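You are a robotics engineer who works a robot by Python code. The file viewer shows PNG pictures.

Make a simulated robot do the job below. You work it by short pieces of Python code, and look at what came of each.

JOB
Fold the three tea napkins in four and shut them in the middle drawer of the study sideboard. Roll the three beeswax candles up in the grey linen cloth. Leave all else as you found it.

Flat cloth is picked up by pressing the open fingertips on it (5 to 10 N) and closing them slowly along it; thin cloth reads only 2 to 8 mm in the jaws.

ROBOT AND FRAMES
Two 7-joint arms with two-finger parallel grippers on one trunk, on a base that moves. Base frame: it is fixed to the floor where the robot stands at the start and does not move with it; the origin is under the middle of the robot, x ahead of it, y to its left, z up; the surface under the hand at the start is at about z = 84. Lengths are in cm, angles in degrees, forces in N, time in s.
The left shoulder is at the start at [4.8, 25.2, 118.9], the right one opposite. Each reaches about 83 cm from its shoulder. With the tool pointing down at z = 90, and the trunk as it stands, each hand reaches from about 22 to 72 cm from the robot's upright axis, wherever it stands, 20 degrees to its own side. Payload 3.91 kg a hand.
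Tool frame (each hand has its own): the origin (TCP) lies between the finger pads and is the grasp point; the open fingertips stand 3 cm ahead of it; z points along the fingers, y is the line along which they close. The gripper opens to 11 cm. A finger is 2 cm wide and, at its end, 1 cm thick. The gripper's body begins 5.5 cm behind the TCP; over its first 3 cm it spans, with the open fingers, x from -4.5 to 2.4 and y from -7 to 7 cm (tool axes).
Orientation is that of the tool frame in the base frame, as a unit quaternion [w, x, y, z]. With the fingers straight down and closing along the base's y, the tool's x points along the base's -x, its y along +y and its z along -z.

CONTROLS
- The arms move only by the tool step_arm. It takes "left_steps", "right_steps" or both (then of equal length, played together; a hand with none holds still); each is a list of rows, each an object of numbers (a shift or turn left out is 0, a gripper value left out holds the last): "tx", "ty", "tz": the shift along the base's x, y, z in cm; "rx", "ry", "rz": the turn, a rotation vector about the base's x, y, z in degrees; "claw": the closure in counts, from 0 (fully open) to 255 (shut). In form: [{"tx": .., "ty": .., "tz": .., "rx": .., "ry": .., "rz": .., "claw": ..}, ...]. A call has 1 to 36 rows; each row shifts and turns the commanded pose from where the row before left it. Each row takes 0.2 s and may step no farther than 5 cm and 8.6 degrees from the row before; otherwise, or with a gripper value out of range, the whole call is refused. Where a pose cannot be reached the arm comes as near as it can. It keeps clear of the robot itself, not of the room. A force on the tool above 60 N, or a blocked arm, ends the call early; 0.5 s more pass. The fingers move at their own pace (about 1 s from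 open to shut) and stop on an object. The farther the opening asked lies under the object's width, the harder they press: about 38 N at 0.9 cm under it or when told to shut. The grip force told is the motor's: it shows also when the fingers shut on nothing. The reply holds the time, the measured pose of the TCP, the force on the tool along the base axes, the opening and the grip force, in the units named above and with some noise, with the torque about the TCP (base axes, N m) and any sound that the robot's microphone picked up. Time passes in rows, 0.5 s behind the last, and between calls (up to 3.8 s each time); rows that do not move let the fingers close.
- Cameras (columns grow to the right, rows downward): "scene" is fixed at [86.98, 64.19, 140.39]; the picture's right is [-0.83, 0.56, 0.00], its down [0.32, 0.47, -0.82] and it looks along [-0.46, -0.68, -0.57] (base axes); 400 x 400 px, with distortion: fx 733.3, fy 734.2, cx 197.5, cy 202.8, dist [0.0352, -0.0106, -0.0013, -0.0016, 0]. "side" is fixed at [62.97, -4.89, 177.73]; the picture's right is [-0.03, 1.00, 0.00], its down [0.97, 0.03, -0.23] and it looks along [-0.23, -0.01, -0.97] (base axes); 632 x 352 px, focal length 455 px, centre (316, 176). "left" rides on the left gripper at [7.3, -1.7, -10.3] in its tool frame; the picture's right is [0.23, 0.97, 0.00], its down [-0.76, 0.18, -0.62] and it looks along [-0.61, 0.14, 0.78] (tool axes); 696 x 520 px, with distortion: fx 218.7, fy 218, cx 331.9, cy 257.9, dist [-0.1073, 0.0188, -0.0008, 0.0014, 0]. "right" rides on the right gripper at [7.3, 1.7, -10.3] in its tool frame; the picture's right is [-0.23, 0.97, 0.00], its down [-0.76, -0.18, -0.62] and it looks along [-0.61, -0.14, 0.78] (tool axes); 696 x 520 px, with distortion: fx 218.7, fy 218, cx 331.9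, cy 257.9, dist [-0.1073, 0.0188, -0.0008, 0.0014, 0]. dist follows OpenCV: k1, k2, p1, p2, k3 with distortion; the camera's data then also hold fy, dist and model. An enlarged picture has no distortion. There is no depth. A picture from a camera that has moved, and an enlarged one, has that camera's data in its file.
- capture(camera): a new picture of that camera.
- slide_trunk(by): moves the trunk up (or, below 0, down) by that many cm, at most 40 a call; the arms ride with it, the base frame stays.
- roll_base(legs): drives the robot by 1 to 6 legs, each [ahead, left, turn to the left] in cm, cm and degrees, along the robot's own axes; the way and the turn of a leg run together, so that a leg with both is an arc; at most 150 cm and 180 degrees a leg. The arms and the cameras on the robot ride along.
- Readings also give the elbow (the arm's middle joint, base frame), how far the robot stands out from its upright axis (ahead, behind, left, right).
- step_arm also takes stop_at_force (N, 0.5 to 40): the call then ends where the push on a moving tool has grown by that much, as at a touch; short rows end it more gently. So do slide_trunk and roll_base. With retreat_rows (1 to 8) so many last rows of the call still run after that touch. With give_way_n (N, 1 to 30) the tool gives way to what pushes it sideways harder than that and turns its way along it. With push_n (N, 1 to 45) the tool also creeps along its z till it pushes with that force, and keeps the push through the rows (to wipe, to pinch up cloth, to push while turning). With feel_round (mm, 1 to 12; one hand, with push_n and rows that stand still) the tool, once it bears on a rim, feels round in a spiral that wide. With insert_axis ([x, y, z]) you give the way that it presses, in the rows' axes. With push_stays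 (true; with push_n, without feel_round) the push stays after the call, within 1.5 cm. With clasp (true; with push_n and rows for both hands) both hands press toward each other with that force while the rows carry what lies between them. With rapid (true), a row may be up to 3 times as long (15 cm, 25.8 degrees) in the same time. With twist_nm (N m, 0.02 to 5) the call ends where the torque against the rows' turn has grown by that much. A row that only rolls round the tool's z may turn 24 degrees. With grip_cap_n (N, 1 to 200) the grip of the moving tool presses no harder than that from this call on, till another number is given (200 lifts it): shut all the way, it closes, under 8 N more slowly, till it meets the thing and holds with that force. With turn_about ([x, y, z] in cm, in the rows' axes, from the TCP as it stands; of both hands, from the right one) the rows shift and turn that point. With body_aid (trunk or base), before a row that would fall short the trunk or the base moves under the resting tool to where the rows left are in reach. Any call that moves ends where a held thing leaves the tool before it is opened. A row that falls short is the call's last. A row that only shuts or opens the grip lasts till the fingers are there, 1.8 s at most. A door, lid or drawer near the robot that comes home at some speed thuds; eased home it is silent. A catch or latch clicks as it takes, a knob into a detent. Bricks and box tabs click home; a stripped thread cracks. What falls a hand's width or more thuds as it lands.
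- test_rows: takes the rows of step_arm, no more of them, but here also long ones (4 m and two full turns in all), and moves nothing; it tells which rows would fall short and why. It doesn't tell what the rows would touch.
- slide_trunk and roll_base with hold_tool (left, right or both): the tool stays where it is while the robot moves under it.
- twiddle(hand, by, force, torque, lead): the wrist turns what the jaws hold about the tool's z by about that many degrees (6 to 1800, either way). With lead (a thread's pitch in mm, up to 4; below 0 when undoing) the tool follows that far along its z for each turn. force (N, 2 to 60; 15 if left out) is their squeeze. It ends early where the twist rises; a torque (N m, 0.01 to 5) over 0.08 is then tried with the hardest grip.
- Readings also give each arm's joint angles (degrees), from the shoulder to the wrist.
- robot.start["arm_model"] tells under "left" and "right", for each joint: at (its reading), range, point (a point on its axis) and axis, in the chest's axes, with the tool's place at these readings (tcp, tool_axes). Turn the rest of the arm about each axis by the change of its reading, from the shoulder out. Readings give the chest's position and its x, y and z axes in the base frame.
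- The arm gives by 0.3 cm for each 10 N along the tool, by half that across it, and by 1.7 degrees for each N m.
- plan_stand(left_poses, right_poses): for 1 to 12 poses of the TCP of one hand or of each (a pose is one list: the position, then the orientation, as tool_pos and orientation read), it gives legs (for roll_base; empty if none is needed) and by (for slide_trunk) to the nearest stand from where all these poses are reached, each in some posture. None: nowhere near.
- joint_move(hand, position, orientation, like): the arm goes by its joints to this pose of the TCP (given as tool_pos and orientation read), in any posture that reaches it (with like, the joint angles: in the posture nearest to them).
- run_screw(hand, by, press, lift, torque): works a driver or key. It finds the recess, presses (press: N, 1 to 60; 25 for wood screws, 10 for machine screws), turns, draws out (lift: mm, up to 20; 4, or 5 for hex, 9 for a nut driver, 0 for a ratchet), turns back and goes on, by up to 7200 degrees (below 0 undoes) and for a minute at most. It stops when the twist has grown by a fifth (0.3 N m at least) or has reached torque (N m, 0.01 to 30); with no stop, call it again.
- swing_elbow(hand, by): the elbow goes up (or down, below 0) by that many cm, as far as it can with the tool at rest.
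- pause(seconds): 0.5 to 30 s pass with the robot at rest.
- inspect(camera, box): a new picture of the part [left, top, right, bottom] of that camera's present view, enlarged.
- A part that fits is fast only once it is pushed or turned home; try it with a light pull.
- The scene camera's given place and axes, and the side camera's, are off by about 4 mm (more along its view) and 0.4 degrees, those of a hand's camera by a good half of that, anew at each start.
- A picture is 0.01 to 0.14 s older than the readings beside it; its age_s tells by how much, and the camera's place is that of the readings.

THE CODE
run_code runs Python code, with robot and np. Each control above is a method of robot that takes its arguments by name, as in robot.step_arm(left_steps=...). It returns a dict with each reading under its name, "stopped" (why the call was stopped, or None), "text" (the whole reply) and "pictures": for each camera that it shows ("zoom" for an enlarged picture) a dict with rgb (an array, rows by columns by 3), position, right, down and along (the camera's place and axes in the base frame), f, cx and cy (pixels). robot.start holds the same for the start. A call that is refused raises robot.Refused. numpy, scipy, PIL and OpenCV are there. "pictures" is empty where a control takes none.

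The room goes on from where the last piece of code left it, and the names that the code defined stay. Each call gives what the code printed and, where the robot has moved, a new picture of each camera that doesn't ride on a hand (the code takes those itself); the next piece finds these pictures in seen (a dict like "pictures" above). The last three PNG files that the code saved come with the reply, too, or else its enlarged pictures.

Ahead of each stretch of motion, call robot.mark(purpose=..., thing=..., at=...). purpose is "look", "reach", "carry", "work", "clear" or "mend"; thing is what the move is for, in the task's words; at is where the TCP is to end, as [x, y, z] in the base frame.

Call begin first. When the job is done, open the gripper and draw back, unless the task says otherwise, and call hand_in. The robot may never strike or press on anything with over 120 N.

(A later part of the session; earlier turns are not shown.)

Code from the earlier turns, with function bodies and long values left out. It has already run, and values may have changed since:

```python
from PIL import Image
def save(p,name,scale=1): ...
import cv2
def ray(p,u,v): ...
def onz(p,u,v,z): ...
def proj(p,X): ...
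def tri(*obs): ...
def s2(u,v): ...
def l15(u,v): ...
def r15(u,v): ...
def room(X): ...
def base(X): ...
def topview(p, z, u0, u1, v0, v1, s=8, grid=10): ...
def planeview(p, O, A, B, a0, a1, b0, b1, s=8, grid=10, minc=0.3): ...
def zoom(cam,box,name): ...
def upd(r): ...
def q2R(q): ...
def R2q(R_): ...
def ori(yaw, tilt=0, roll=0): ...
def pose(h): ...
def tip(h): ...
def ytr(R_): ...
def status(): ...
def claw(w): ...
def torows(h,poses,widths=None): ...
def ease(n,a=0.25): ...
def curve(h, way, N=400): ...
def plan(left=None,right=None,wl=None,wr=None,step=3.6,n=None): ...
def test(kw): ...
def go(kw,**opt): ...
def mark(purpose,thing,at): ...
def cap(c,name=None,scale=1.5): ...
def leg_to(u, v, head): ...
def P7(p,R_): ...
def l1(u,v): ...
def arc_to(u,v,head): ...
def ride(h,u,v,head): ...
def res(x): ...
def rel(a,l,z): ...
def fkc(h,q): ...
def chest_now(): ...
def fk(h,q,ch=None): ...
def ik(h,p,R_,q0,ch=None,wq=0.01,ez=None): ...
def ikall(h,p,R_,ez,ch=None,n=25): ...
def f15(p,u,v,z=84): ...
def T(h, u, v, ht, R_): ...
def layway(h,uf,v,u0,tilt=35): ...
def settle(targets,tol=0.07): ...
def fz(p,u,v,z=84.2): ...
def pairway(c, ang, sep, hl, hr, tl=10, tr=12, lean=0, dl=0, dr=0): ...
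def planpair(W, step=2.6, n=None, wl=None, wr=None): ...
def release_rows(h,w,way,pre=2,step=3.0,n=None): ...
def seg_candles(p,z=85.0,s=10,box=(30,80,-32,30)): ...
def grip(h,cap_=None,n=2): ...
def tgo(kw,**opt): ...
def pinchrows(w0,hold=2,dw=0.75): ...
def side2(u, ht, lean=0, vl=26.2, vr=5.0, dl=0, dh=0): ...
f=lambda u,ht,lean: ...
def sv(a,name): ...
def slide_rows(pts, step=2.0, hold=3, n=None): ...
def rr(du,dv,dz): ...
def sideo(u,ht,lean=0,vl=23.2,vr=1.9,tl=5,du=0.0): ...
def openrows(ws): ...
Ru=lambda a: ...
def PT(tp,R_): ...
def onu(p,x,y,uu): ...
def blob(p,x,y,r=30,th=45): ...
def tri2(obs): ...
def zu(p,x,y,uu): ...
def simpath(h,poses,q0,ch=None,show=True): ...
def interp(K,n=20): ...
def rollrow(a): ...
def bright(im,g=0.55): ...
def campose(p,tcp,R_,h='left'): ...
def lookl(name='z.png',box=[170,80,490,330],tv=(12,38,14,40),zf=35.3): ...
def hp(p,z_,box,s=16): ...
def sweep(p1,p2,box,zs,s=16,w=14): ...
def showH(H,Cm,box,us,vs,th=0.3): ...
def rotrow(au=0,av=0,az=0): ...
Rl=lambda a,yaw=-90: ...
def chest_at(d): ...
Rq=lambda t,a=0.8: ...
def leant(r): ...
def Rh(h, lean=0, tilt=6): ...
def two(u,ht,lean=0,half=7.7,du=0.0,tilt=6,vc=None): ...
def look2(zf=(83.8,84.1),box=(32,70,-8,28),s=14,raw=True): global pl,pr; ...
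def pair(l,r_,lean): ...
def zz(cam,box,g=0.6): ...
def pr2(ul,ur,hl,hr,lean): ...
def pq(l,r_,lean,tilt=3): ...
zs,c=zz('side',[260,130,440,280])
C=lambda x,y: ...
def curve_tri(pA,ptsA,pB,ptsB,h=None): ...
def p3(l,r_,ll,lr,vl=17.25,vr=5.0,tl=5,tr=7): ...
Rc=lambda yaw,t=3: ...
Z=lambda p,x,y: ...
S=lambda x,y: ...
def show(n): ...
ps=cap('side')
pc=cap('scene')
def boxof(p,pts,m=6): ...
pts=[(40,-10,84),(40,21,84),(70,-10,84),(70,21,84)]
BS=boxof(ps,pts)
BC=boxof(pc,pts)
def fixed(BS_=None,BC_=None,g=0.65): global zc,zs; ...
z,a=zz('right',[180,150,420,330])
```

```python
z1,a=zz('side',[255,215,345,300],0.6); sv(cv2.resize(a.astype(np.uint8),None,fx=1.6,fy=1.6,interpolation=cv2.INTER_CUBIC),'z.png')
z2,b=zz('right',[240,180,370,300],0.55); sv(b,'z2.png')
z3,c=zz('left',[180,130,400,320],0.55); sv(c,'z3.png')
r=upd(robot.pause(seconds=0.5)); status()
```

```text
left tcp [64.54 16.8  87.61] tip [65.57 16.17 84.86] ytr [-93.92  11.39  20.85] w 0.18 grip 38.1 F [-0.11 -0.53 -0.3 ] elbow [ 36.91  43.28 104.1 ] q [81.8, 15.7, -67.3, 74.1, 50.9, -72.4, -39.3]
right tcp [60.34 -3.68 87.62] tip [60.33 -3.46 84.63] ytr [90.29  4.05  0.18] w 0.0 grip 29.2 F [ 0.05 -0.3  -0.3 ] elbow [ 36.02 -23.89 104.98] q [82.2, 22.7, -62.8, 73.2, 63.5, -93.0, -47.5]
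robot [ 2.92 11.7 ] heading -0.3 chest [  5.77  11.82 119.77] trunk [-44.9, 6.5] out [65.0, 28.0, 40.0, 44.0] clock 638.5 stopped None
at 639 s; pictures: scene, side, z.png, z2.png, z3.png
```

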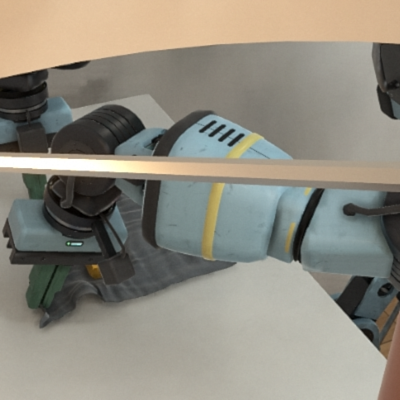

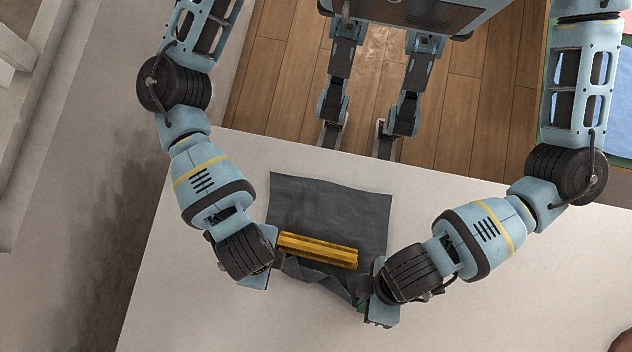

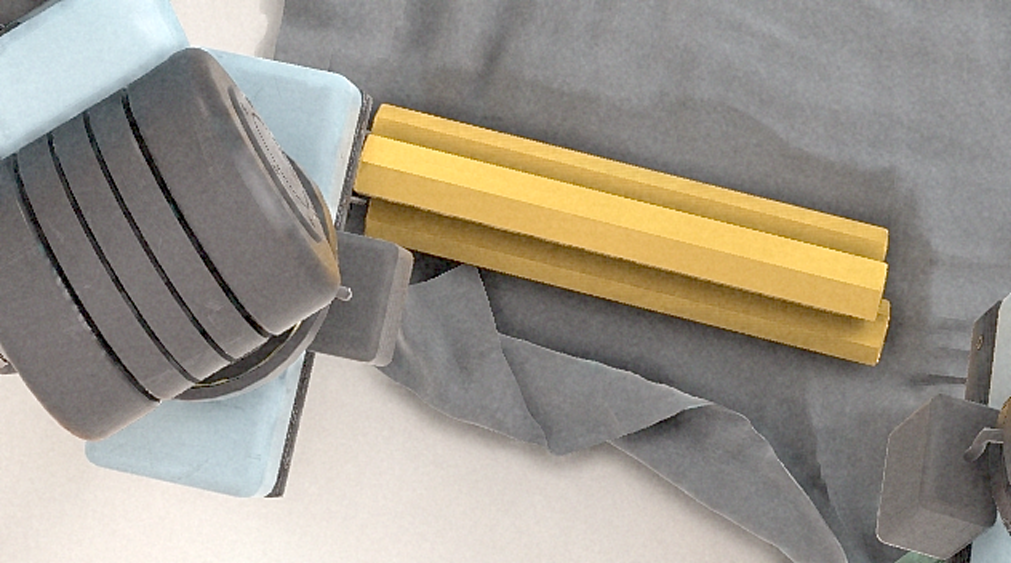

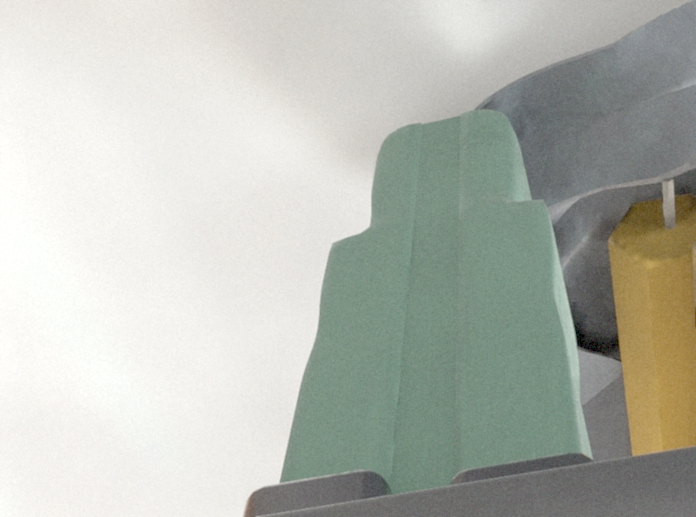

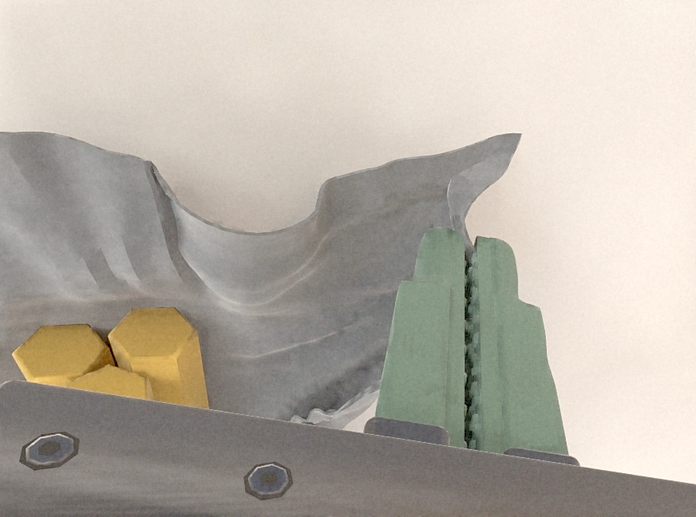

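```python
mark('mend','grey linen cloth',pose('right')[0]+np.array([0,0,-0.3]))
r=go(dict(right_steps=[rr(0,0,-0.1) for _ in range(6)]),stop_at_force=0.8)
status()
print(r['text'][:1500])
```

```text
STOPPED stopped in row 6 (right hand): the force on the tool changed by as much as was asked; the commanded pose now lies on the row's line, as far along as the tool got
left tcp [64.53 16.8  87.6 ] tip [65.56 16.17 84.85] ytr [-93.92  11.39  20.85] w 0.18 grip 38.3 F [-0.21 -0.54 -0.5 ] elbow [ 36.91  43.28 104.1 ] q [81.8, 15.7, -67.3, 74.0, 50.9, -72.4, -39.3]
right tcp [60.37 -3.69 87.14] tip [60.36 -3.48 84.15] ytr [90.29  4.05  0.18] w 0.0 grip 29.6 F [ 0.05 -0.3   0.2 ] elbow [ 35.99 -23.77 104.89] q [81.8, 22.6, -63.0, 72.8, 63.3, -92.5, -47.8]
robot [ 2.92 11.7 ] heading -0.3 chest [  5.76  11.81 119.77] trunk [-44.9, 6.6] out [65.0, 28.0, 40.0, 44.0] clock 640.5 stopped stopped in row 6 (right hand): the force on the tool changed by as much as was asked; the commanded pose now lies on the row's line, as far along as the tool got
clock: 640.5
left_tool_pos: [66.47, 5.29, 87.6]
left_orientation: [0.202, 0.76, 0.617, 0.034]
left_wrist_force: [-0.3, -0.5, -0.5]
left_wrist_torque: [0.01, -0.06, 0.01]
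left_width: 0.18
left_grasp_force: 38.3
left_joint angles: [81.8, 15.7, -67.3, 74.0, 50.9, -72.4, -39.3]
left_elbow: [43.89, 36.18, 104.1]
right_tool_pos: [58.8, -14.16, 87.14]
right_orientation: [0.026, -0.644, 0.764, 0.024]
right_wrist_force: [0.0, -0.3, 0.2]
right_wrist_torque: [0.04, -0.01, 0.01]
right_width: 0.0
right_grasp_force: 29.6
right_joint angles: [81.8, 22.6, -63.0, 72.8, 63.3, -92.5, -47.8]
right_elbow: [31.3, -29.68, 104.89]
right joints allow a turn about the tool's z of: [260.0, -120.0]
trunk travel left (down, up): [-44.9, 6.6]
robot x, y, heading: [4.91, 11.01, -10.3]
stands out: [65.0, 28.0, 40.0, 44.0]
chest position: [7.73, 10.63, 119.77]
chest axes: [[0.9198, -0.1655, -0.3557], [0.1771, 0.9842, 0.0], [0.3501, -0.063, 0.9346]]
stops so far: 3
stopped in row 6 (right hand): the force on the tool changed by as much as was asked; the commanded pose now lies on the row's line, as far along as the tool got
at 641 s; pictures: scene, side
```

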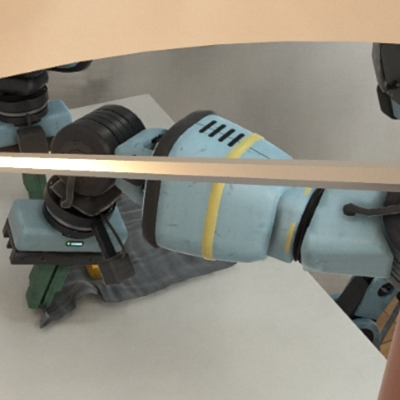

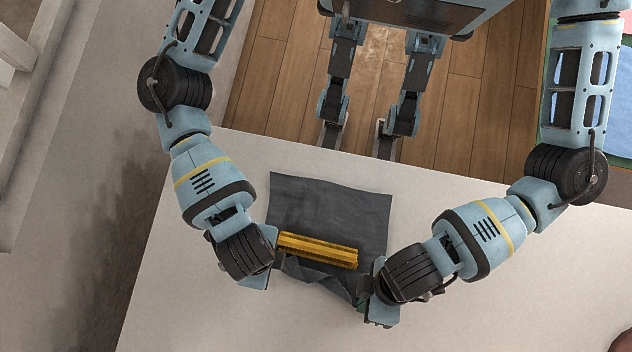

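```python
mark('mend','grey linen cloth',pose('right')[0]+np.array([2.6,-2.6,0]))
r=go(dict(right_steps=slide_rows([(2.6,-2.6)],step=0.9,hold=0)))
status()
z1,a=zz('side',[245,200,365,310],0.6); sv(cv2.resize(a.astype(np.uint8),None,fx=1.6,fy=1.6,interpolation=cv2.INTER_CUBIC),'z.png')
z2,b=zz('right',[220,130,460,310],0.55); sv(b,'z2.png')
```

```text
left tcp [64.54 16.8  87.61] tip [65.57 16.17 84.86] ytr [-93.92  11.39  20.85] w 0.18 grip 37.4 F [-0.17 -0.74 -0.6 ] elbow [ 36.91  43.28 104.1 ] q [81.8, 15.7, -67.3, 74.1, 50.9, -72.4, -39.3]
right tcp [63.   -6.27 87.15] tip [62.99 -6.06 84.16] ytr [90.29  4.05  0.18] w 0.0 grip 29.7 F [ 0.03 -0.2  -0.3 ] elbow [ 36.55 -23.38 105.79] q [83.8, 21.9, -62.3, 64.6, 63.8, -91.1, -54.6]
robot [ 2.92 11.7 ] heading -0.3 chest [  5.77  11.82 119.77] trunk [-44.9, 6.6] out [66.0, 28.0, 40.0, 43.0] clock 642.0 stopped None
at 642 s; pictures: scene, side, z.png, z2.png
```

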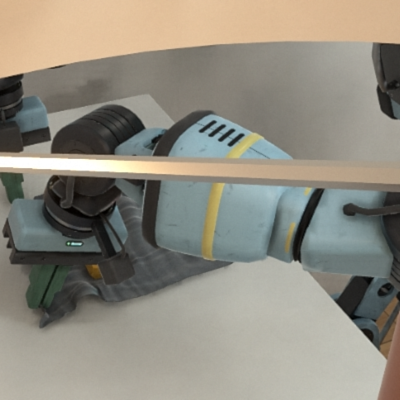

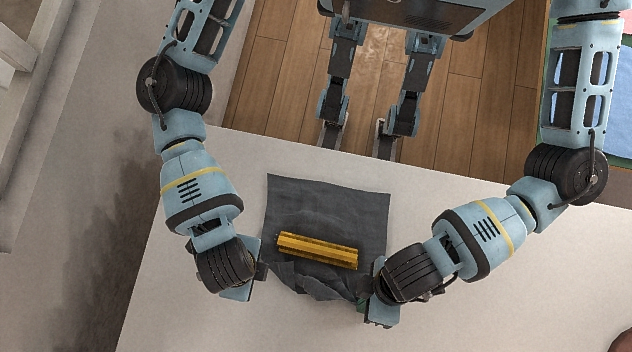

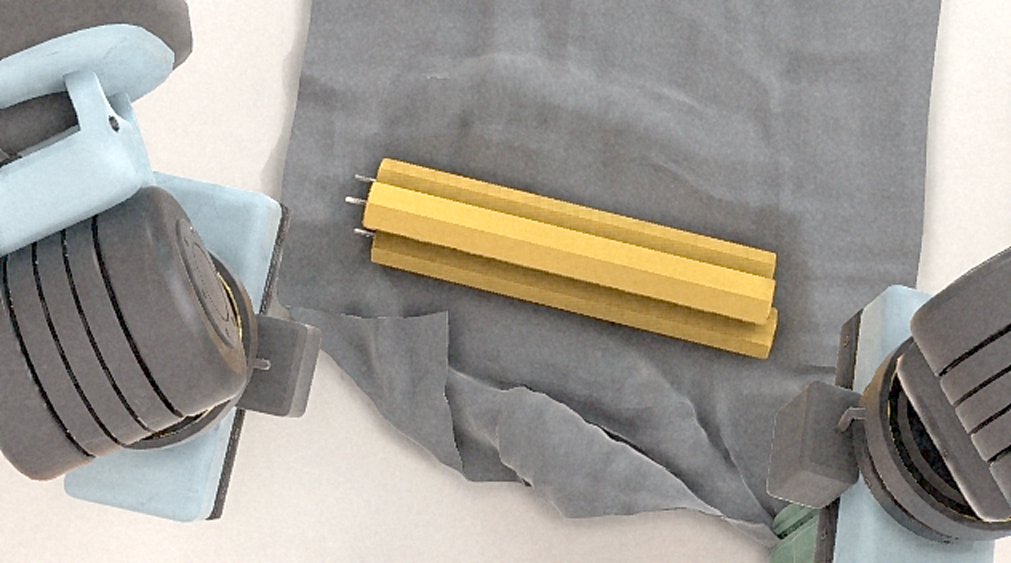

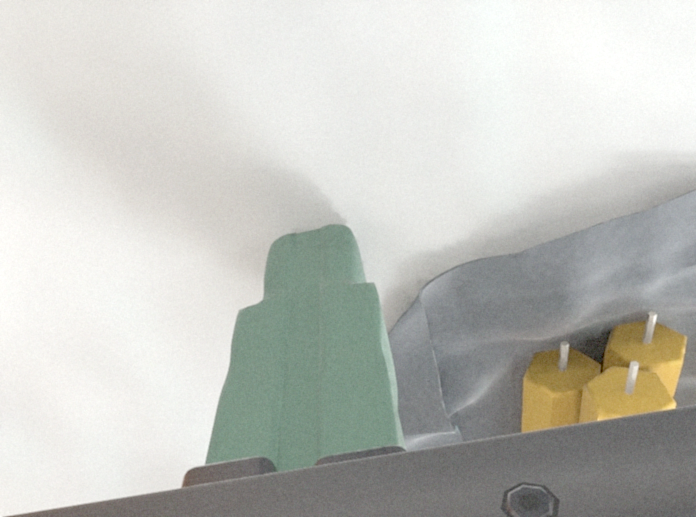

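```python
tv=topview(z1,84.6,52,72,-10,20,s=36,grid=2); sv(bright(tv,0.55),'tv.png')
print(z1['rgb'].shape,z2['rgb'].shape)
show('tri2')
z3,b=zz('right',[310,210,400,290],0.5); sv(b,'z3.png')
z4,c=zz('left',[180,170,340,320],0.5); sv(c,'z4.png')
```

```text
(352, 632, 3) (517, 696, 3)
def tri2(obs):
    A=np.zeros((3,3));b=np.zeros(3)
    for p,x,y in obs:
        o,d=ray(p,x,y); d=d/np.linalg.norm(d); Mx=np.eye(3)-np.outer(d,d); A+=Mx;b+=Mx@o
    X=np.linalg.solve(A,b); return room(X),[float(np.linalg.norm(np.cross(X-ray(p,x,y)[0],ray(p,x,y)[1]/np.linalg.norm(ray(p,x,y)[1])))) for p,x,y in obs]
at 642 s; pictures: tv.png, z3.png, z4.png
```

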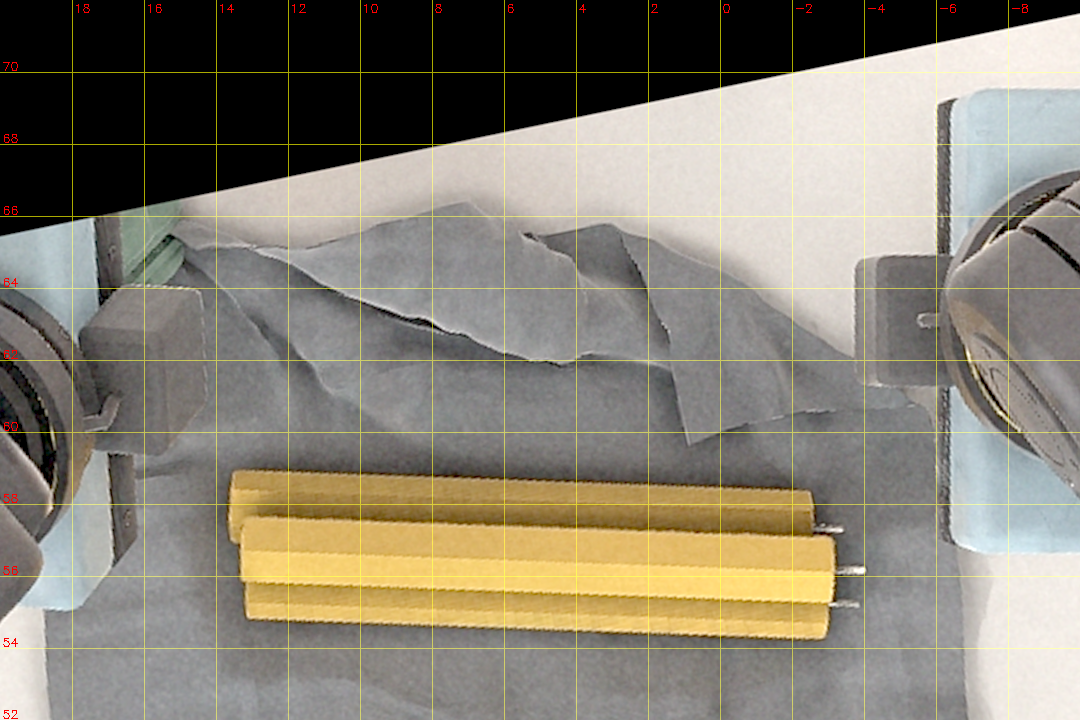

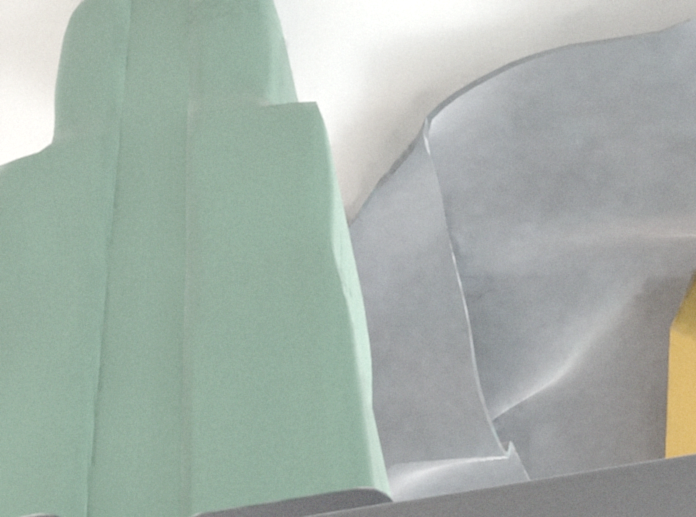

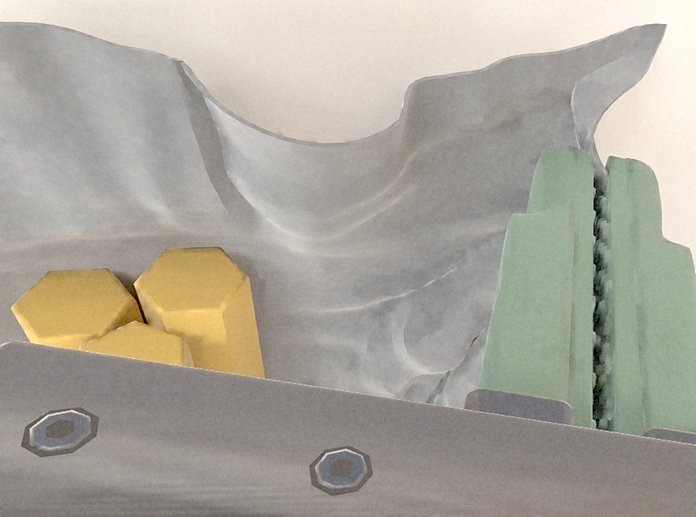

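```python
print(tri2([(z1,447/1.6,311/1.6),(z3,510,443)]), tri2([(z1,288/1.6,306/1.6),(z3,428,122)]))
mark('mend','grey linen cloth',pose('right')[0]+np.array([0,0,-0.3]))
r=go(dict(right_steps=[rr(0,0,-0.07) for _ in range(9)]),stop_at_force=0.8)
status()
```

```text
(array([59.88,  0.85, 83.8 ]), [0.24814947129039833, 0.24814947129040343]) (array([60.7 , -5.31, 84.42]), [0.03169073805544219, 0.031690738055429574])
STOPPED stopped in row 4 (right hand): the force on the tool changed by as much as was asked; the commanded pose now lies on the row's line, as far along as the tool got
left tcp [64.53 16.8  87.6 ] tip [65.56 16.17 84.85] ytr [-93.92  11.39  20.85] w 0.18 grip 37.8 F [-0.01 -0.51 -0.5 ] elbow [ 36.91  43.28 104.1 ] q [81.8, 15.7, -67.3, 74.1, 50.9, -72.4, -39.3]
right tcp [62.95 -6.31 87.02] tip [62.94 -6.1  84.03] ytr [90.29  4.05  0.18] w 0.0 grip 30.0 F [-0.06 -0.21 -0.1 ] elbow [ 36.55 -23.39 105.69] q [83.7, 21.9, -62.3, 64.7, 63.6, -91.0, -54.5]
robot [ 2.92 11.7 ] heading -0.3 chest [  5.77  11.82 119.77] trunk [-44.9, 6.6] out [66.0, 28.0, 40.0, 43.0] clock 643.3 stopped stopped in row 4 (right hand): the force on the tool changed by as much as was asked; the commanded pose now lies on the row's line, as far along as the tool got
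at 643 s; pictures: scene, side
```

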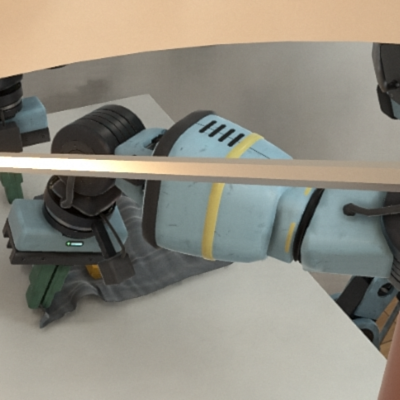

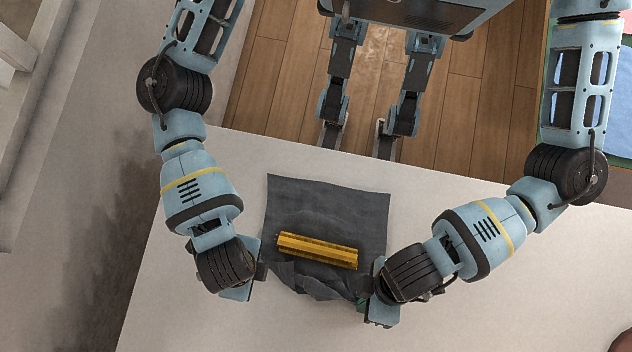

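```python
R_=Rh('right',0,4)
W=[PT((62.7,-5.2,85.6),R_),PT((61.2,-1.2,86.2),R_),PT((60.55,0.3,85.3),R_),PT((60.55,0.3,84.55),R_)]
mark('mend','grey linen cloth',W[-1][0])
r=tgo(plan(right=W,step=2.2))
r=go(dict(right_steps=[rr(0,0,-0.07) for _ in range(9)]),stop_at_force=0.8)
status()
z2,b=zz('right',[220,130,460,310],0.55); sv(b,'z2.png')
```

```text
STOPPED stopped in row 8 (right hand): the force on the tool changed by as much as was asked; the commanded pose now lies on the row's line, as far along as the tool got
left tcp [64.53 16.8  87.61] tip [65.56 16.17 84.86] ytr [-93.92  11.39  20.85] w 0.18 grip 38.1 F [ 0.09 -0.49 -0.4 ] elbow [ 36.91  43.28 104.1 ] q [81.8, 15.7, -67.3, 74.0, 50.9, -72.4, -39.3]
right tcp [60.53  0.1  87.19] tip [60.54  0.3  84.2 ] ytr [89.82  3.76 -0.15] w 0.0 grip 29.0 F [ 0.07 -0.39  0.4 ] elbow [ 36.8  -20.91 104.7 ] q [82.3, 17.5, -63.2, 70.3, 61.1, -92.8, -45.0]
robot [ 2.92 11.7 ] heading -0.3 chest [  5.76  11.81 119.77] trunk [-44.9, 6.6] out [65.0, 28.0, 40.0, 41.0] clock 647.1 stopped stopped in row 8 (right hand): the force on the tool changed by as much as was asked; the commanded pose now lies on the row's line, as far along as the tool got
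at 647 s; pictures: scene, side, z2.png
```

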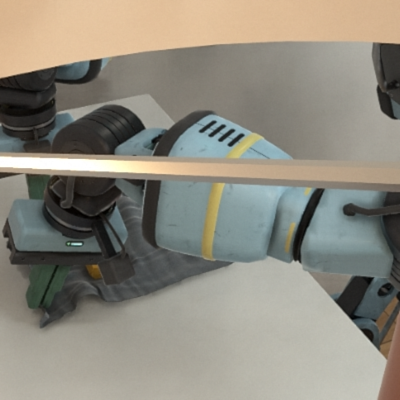

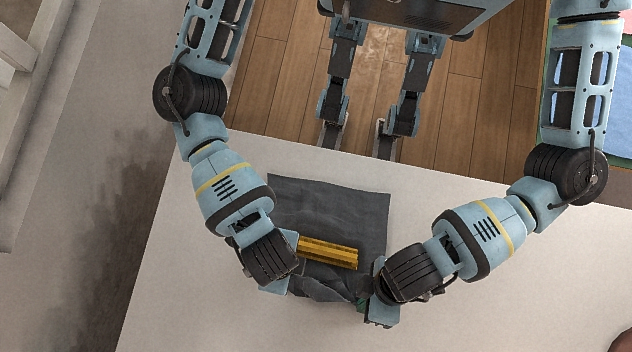

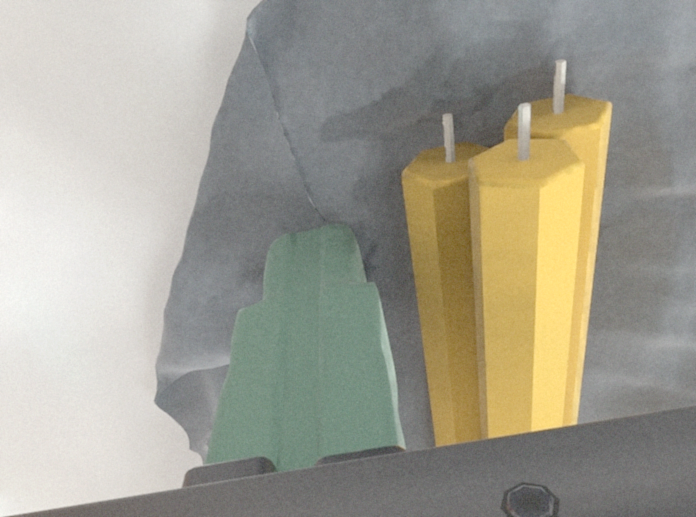

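```python
mark('mend','grey linen cloth',pose('right')[0]+np.array([3.2,-2.8,0]))
rows=slide_rows([(3.2,-2.8)],step=0.9,hold=0)
rows[0]['tz']=-0.02
r=go(dict(right_steps=rows))
status()
z1,a=zz('side',[245,200,365,310],0.6); sv(cv2.resize(a.astype(np.uint8),None,fx=1.6,fy=1.6,interpolation=cv2.INTER_CUBIC),'z.png')
z2,b=zz('right',[220,130,460,310],0.55); sv(b,'z2.png')
```

```text
left tcp [64.54 16.8  87.61] tip [65.57 16.17 84.86] ytr [-93.92  11.39  20.85] w 0.18 grip 37.6 F [-0.16 -0.84 -0.4 ] elbow [ 36.91  43.28 104.1 ] q [81.8, 15.7, -67.3, 74.1, 50.9, -72.4, -39.3]
right tcp [63.72 -2.68 87.22] tip [63.74 -2.48 84.23] ytr [89.82  3.84 -0.23] w 0.0 grip 30.2 F [-0.08 -0.12 -0.1 ] elbow [ 37.53 -20.37 105.91] q [84.7, 16.4, -62.4, 60.5, 61.7, -90.8, -52.9]
robot [ 2.92 11.7 ] heading -0.3 chest [  5.76  11.8  119.77] trunk [-44.9, 6.6] out [67.0, 28.0, 40.0, 40.0] clock 648.6 stopped None
at 649 s; pictures: scene, side, z.png, z2.png
```

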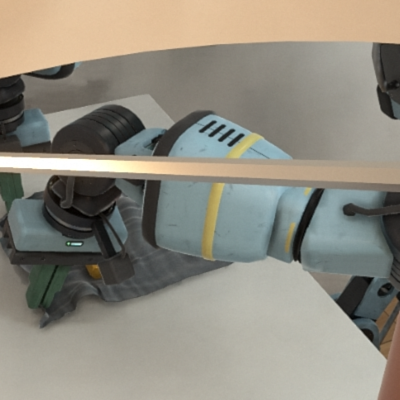

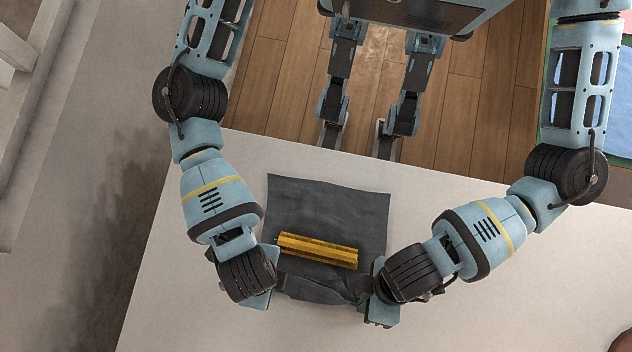

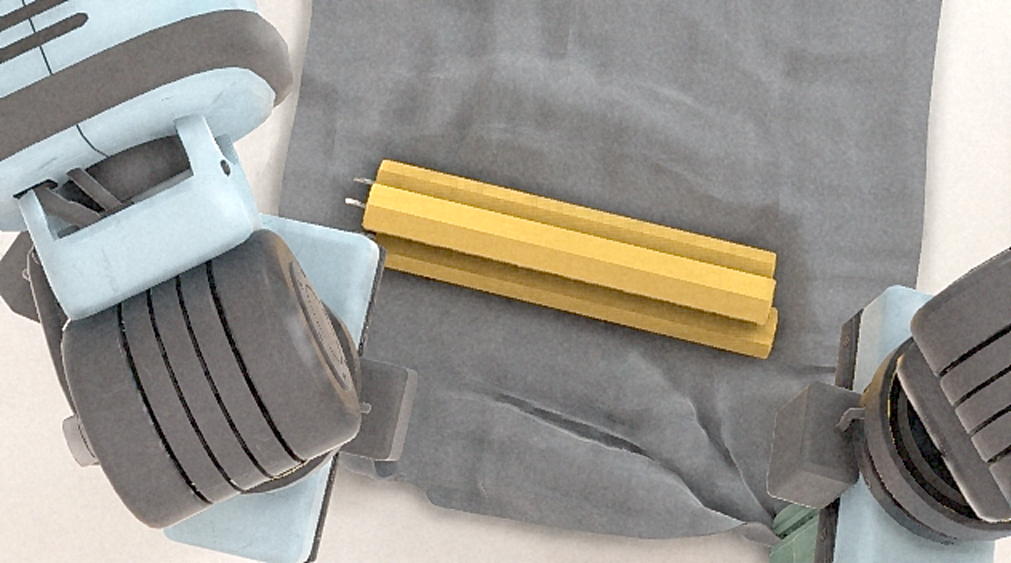

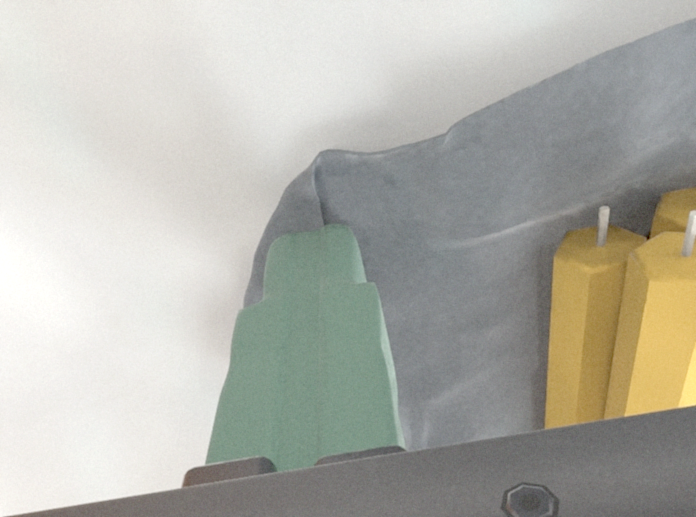

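```python
mark('mend','grey linen cloth',pose('right')[0]+np.array([2.6,-2.9,0]))
rows=slide_rows([(2.6,-2.9)],step=0.9,hold=0)
rows[0]['tz']=-0.04; rows[2]['tz']=-0.03
r=go(dict(right_steps=rows))
status()
z1,a=zz('side',[245,200,365,310],0.6); sv(cv2.resize(a.astype(np.uint8),None,fx=1.6,fy=1.6,interpolation=cv2.INTER_CUBIC),'z.png')
z2,b=zz('right',[220,130,460,310],0.55); sv(b,'z2.png')
```

```text
left tcp [64.53 16.78 87.59] tip [65.56 16.15 84.84] ytr [-93.92  11.39  20.85] w 0.18 grip 38.1 F [-0.13 -0.43 -0.2 ] elbow [ 36.91  43.28 104.1 ] q [81.8, 15.7, -67.3, 74.0, 50.9, -72.4, -39.3]
right tcp [66.31 -5.66 87.13] tip [66.32 -5.45 84.14] ytr [89.73  3.85 -0.22] w 0.0 grip 29.6 F [-0.2  -0.03  0.1 ] elbow [ 38.12 -19.66 107.12] q [87.1, 15.2, -61.7, 50.5, 62.1, -88.9, -60.6]
robot [ 2.92 11.7 ] heading -0.3 chest [  5.77  11.81 119.77] trunk [-44.9, 6.6] out [69.0, 28.0, 40.0, 39.0] clock 650.1 stopped None
at 650 s; pictures: scene, side, z.png, z2.png
```

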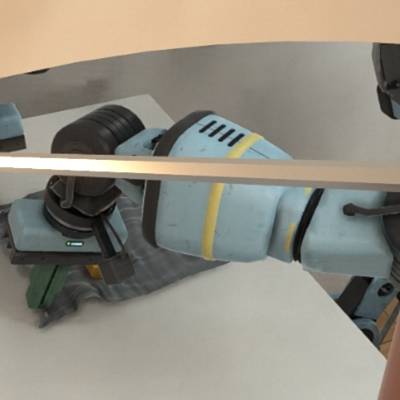

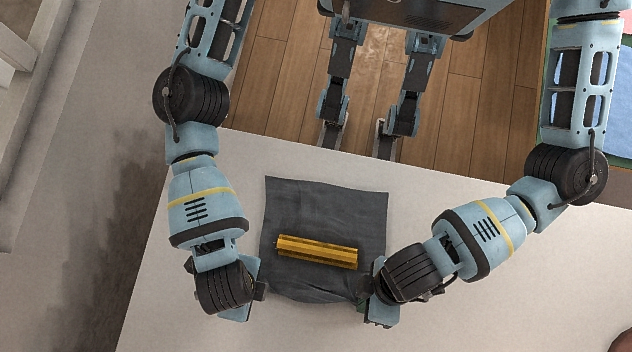

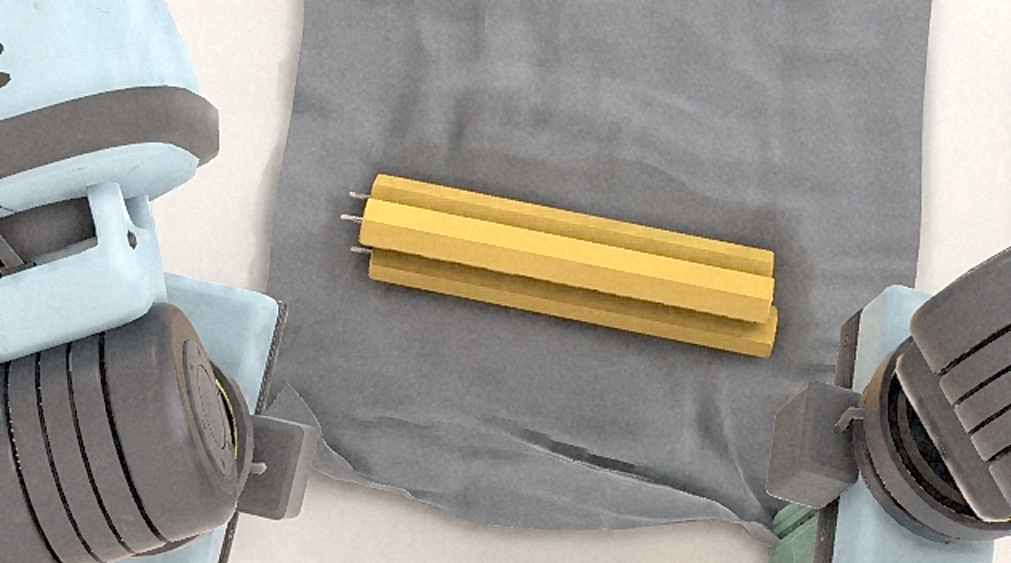

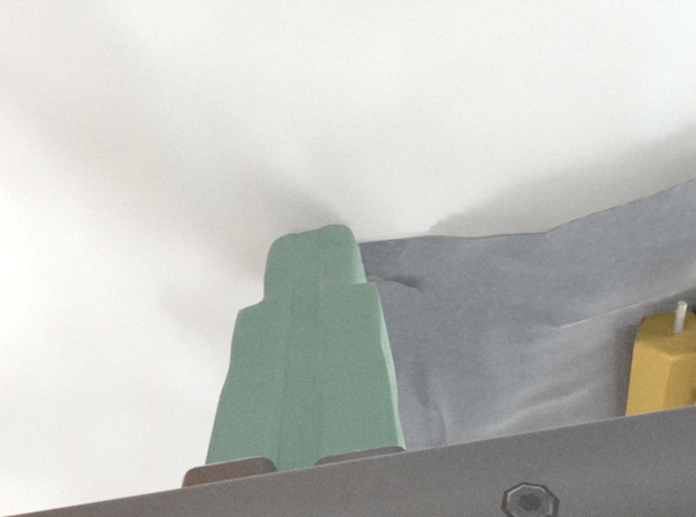

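```python
z1,a=zz('side',[245,215,365,325],0.6)
tv=topview(z1,84.3,52,72,-10,20,s=36,grid=2); sv(bright(tv,0.55),'tv.png')
z3,b=zz('right',[315,190,395,280],0.45); sv(b,'z3.png')
pr=cap('right'); tv=topview(pr,84.1,56,72,-12,4,s=40,grid=2); sv(bright(tv,0.6),'tv2.png')
```

```text
at 650 s; pictures: tv.png, z3.png, tv2.png
```

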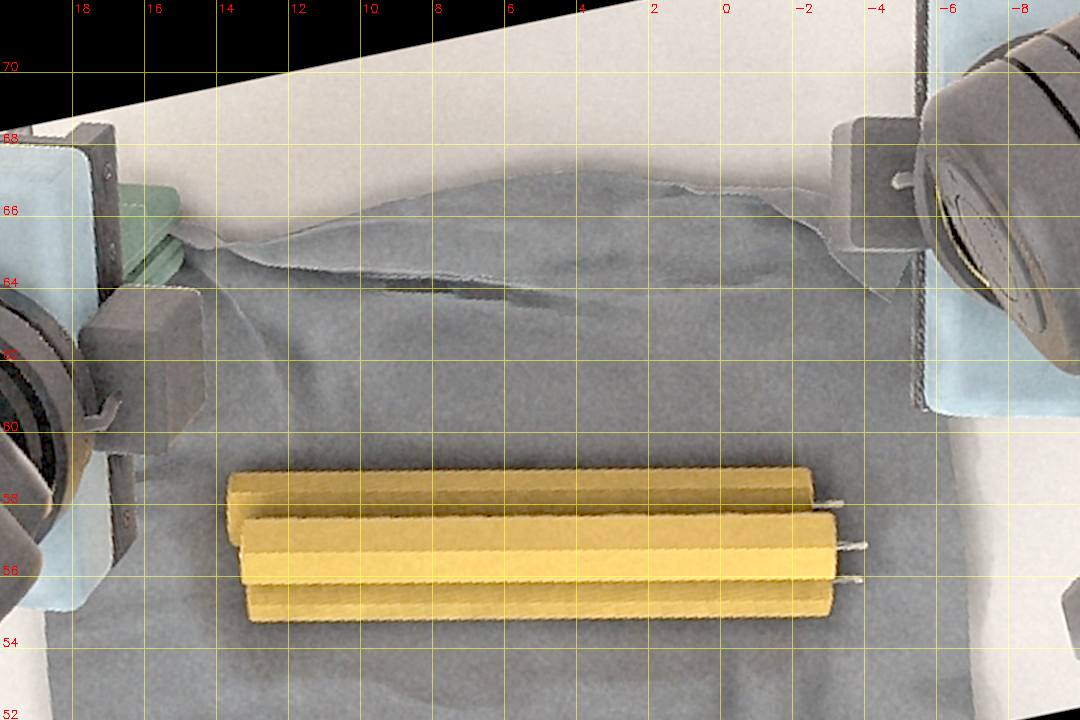

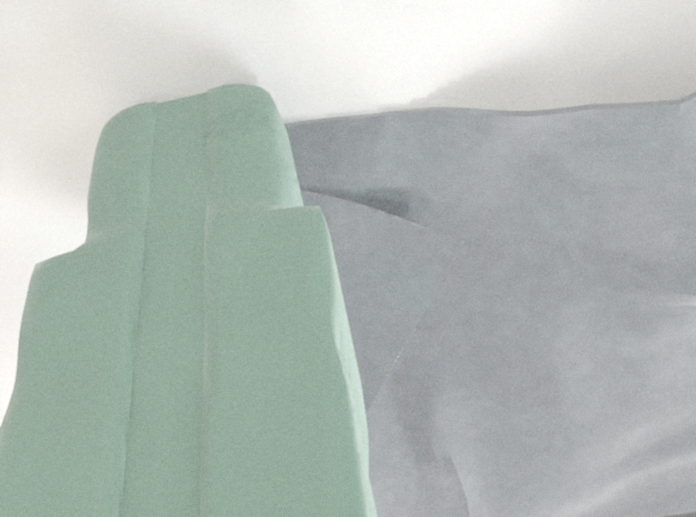

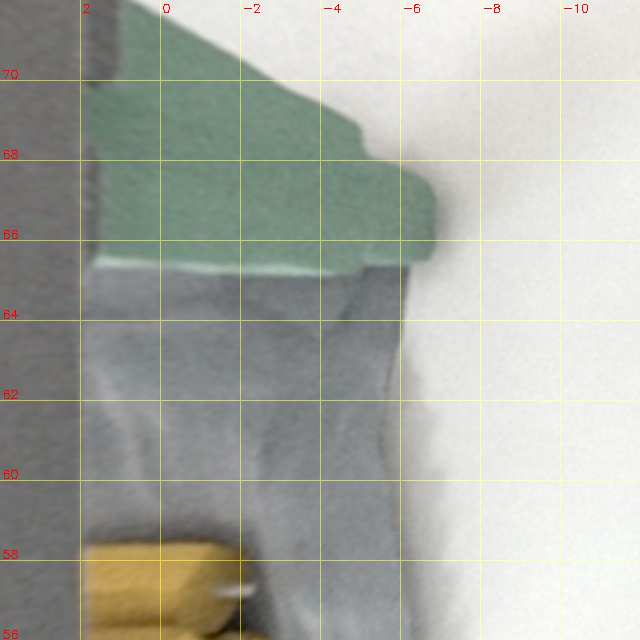

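```python
R_=Rh('right',0,4)
W=[PT((66.3,-5.45,85.6),R_),PT((65.2,-5.2,86.9),R_)]
mark('reach','grey linen cloth',W[-1][0])
kw=plan(right=W,step=1.2,n=5)
for i,w in enumerate([0,0.5,2.0,3.4,4.2]): kw['right_steps'][i]['claw']=claw(w)
r=tgo(kw); status()
z1,a=zz('side',[245,215,365,325],0.6)
tv=topview(z1,84.3,52,72,-10,20,s=36,grid=2); sv(bright(tv,0.55),'tv.png')
z3,b=zz('right',[250,130,430,290],0.45); sv(b,'z3.png')
pr=cap('right'); tv=topview(pr,84.1,56,72,-12,4,s=40,grid=2); sv(bright(tv,0.6),'tv2.png')
```

```text
left tcp [64.54 16.81 87.61] tip [65.57 16.18 84.86] ytr [-93.92  11.39  20.85] w 0.18 grip 38.4 F [ 0.07 -0.39 -0.3 ] elbow [ 36.91  43.28 104.1 ] q [81.8, 15.7, -67.3, 74.1, 50.9, -72.4, -39.3]
right tcp [65.26 -5.41 89.85] tip [65.27 -5.2  86.86] ytr [90.23  3.92 -0.15] w 4.18 grip 0.0 F [ 0.25 -0.26 -0.3 ] elbow [ 37.98 -21.1  107.51] q [87.5, 17.7, -60.7, 57.7, 62.9, -93.0, -57.3]
robot [ 2.92 11.7 ] heading -0.3 chest [  5.76  11.81 119.77] trunk [-44.9, 6.6] out [68.0, 28.0, 40.0, 41.0] clock 651.5 stopped None
at 652 s; pictures: scene, side, tv.png, z3.png, tv2.png
```

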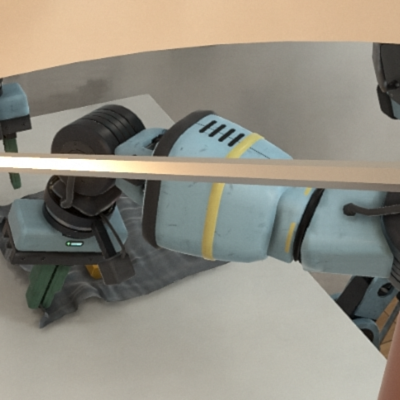

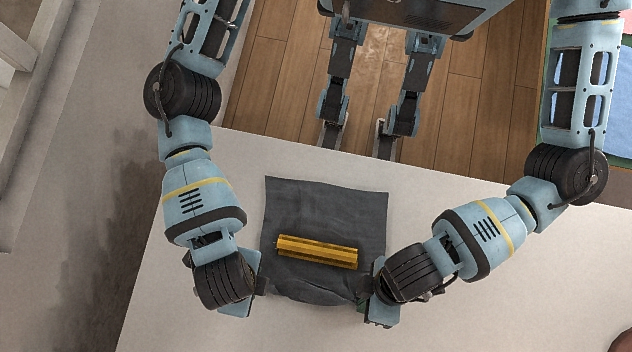

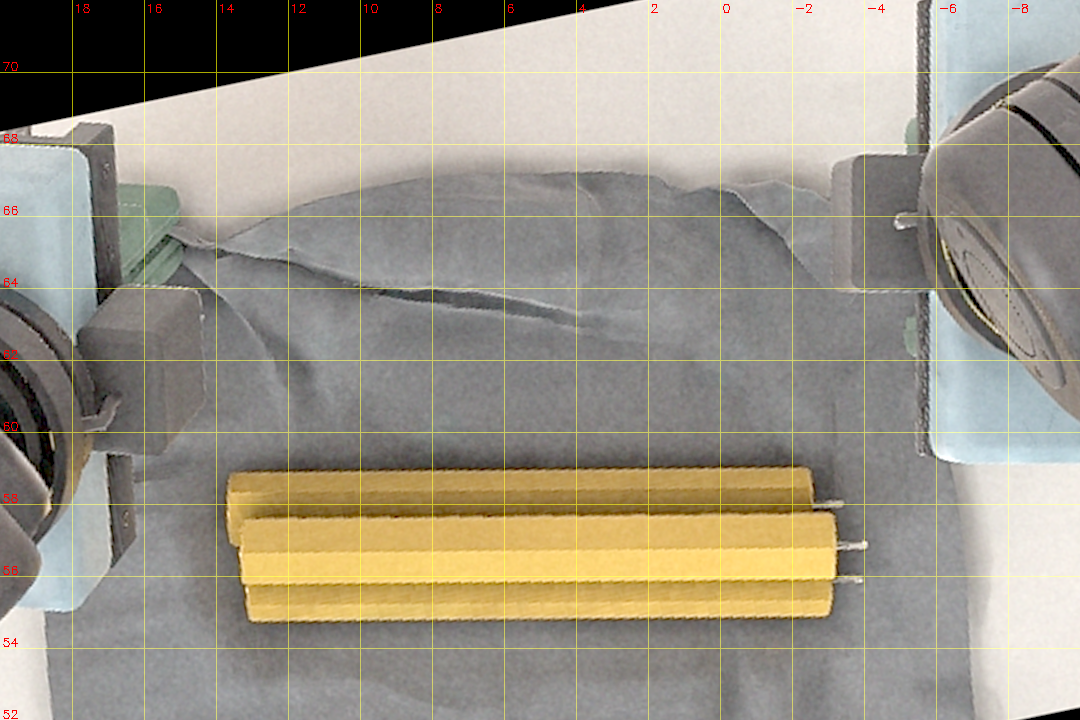

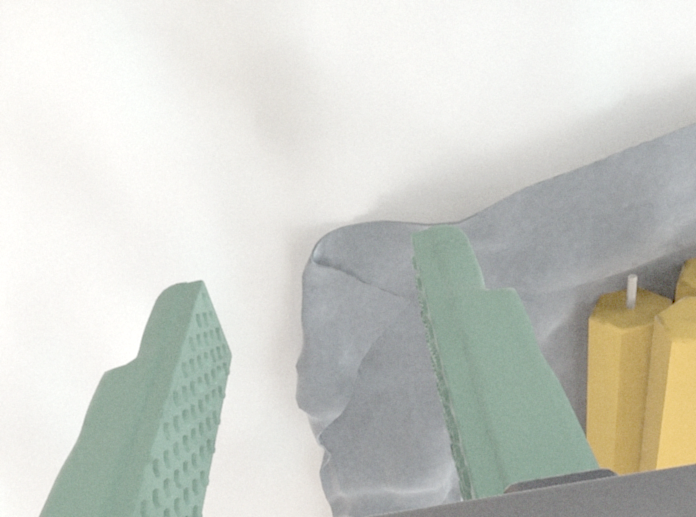

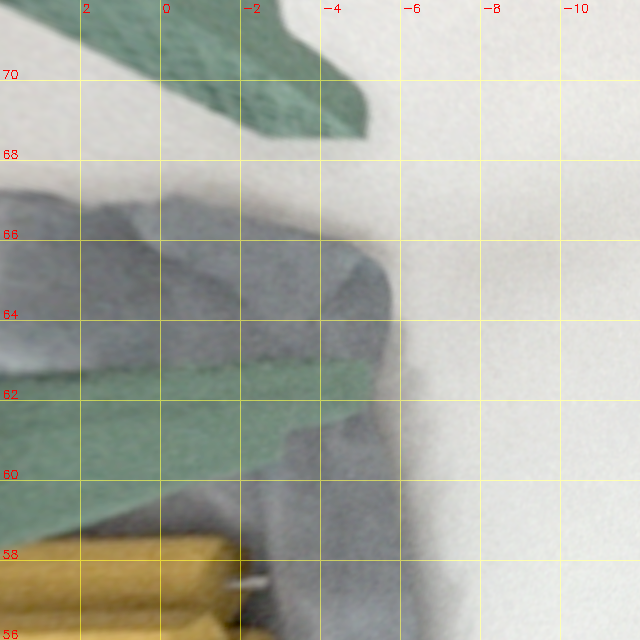

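```python
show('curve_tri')
b_=boxof(ps,[(61,-6,84.3),(61,5,84.3),(69,-6,84.3),(69,5,84.3)],0); print(b_)
zA,a=zz('side',b_,0.5); 
def stretch(a,lo=2,hi=80):
    g=a.astype(float).mean(2); l,h=np.percentile(g,[lo,hi]); return np.clip((a.astype(float)-l)/(h-l)*200+30,0,255)
sv(stretch(zA['rgb'],5,60),'zA.png')
zB,b=zz('right',[305,195,375,285],0.5); sv(stretch(zB['rgb'],3,60),'zB.png')
print(zA['rgb'].shape,zB['rgb'].shape, room(np.array(zB['position'])))
```

```text
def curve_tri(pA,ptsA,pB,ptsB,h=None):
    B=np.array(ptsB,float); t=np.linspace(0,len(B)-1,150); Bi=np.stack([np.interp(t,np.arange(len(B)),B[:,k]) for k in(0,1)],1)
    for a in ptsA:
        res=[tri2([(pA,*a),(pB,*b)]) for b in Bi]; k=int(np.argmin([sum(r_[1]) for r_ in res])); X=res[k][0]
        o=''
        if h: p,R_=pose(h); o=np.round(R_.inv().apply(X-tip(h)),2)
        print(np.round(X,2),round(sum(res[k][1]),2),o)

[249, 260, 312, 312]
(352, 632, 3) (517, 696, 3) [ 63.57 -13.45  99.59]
at 652 s; pictures: zA.png, zB.png
```

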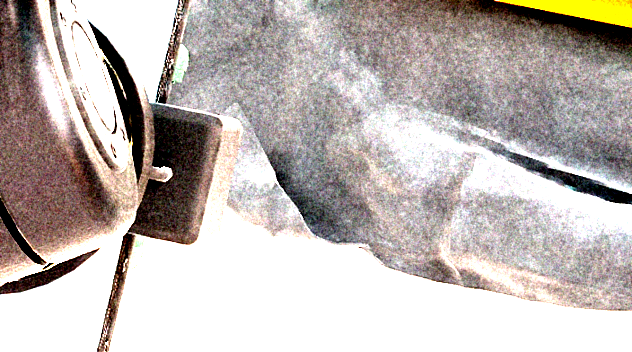

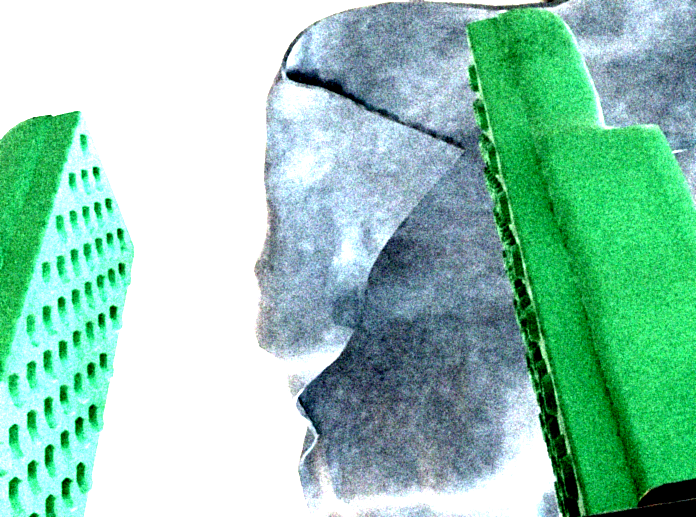

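```python
print('tip',tri2([(zA,235,102),(zB,464,148)]))
curve_tri(zA,[(250,127),(268,160),(280,188),(298,212),(312,232),(335,241),(362,245),(385,265),(420,277)],zB,[(464,148),(425,195),(388,240),(370,275),(364,315),(348,350),(322,378),(298,402),(316,432),(305,455),(300,480),(308,515)])
for px in [(290,72),(288,50),(320,20),(266,150),(268,230),(258,280),(260,345)]:
    print(px,[np.round(room(onz(zB,*px,z)),2) for z in (84.0,84.8)])
```

```text
tip (array([63.36, -3.44, 84.41]), [0.07591818779532444, 0.07591818779533532])
[64.05 -2.82 84.65] 0.02 
[64.85 -2.06 84.89] 0.01 
[65.52 -1.44 86.09] 0.01 
[66.08 -0.8  85.92] 0.0 
[66.48 -0.18 87.27] 0.02 
[66.62  0.47 86.66] 0.01 
[66.69  1.12 84.11] 0.0 
[67.    1.96 85.27] 0.11 
[67.19  2.99 84.32] 0.05 
(290, 72) [array([65.48, -4.98, 84.  ]), array([65.38, -5.41, 84.8 ])]
(288, 50) [array([65.43, -5.32, 84.  ]), array([65.33, -5.73, 84.8 ])]
(320, 20) [array([64.9 , -5.65, 84.  ]), array([64.83, -6.05, 84.8 ])]
(266, 150) [array([66.11, -3.82, 84.  ]), array([65.98, -4.31, 84.8 ])]
(268, 230) [array([66.44, -2.4 , 84.  ]), array([66.29, -2.97, 84.8 ])]
(258, 280) [array([66.83, -1.48, 84.  ]), array([66.66, -2.1 , 84.8 ])]
(260, 345) [array([67.14, -0.13, 84.  ]), array([66.96, -0.81, 84.8 ])]
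at 652 s; pictures: none, as the robot has not moved
```

```python
R_=Rh('right',3,0.5)
W=[PT((64.75,-3.6,85.7),R_),PT((64.7,-3.35,84.6),R_)]
mark('reach','grey linen cloth',W[-1][0])
r=tgo(plan(right=W,step=1.0,n=5))
r=go(dict(right_steps=[rr(0,0,-0.07) for _ in range(10)]),stop_at_force=0.6)
status()
z3,b=zz('right',[260,170,420,290],0.45); sv(b,'z3.png')
```

```text
STOPPED stopped in row 7 (right hand): the force on the tool changed by as much as was asked; the commanded pose now lies on the row's line, as far along as the tool got
left tcp [64.54 16.8  87.61] tip [65.57 16.17 84.86] ytr [-93.92  11.39  20.85] w 0.18 grip 37.7 F [ 0.02 -0.71 -0.1 ] elbow [ 36.91  43.28 104.1 ] q [81.8, 15.7, -67.3, 74.0, 50.9, -72.4, -39.3]
right tcp [64.55 -3.37 87.24] tip [64.7  -3.33 84.24] ytr [89.83  0.83 -2.94] w 4.18 grip 0.0 F [ 0.07 -0.39  0.1 ] elbow [ 37.6  -20.28 106.  ] q [85.0, 16.3, -63.2, 60.7, 58.1, -90.3, -52.5]
robot [ 2.92 11.7 ] heading -0.3 chest [  5.76  11.81 119.77] trunk [-44.9, 6.6] out [67.0, 28.0, 40.0, 40.0] clock 654.9 stopped stopped in row 7 (right hand): the force on the tool changed by as much as was asked; the commanded pose now lies on the row's line, as far along as the tool got
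at 655 s; pictures: scene, side, z3.png
```

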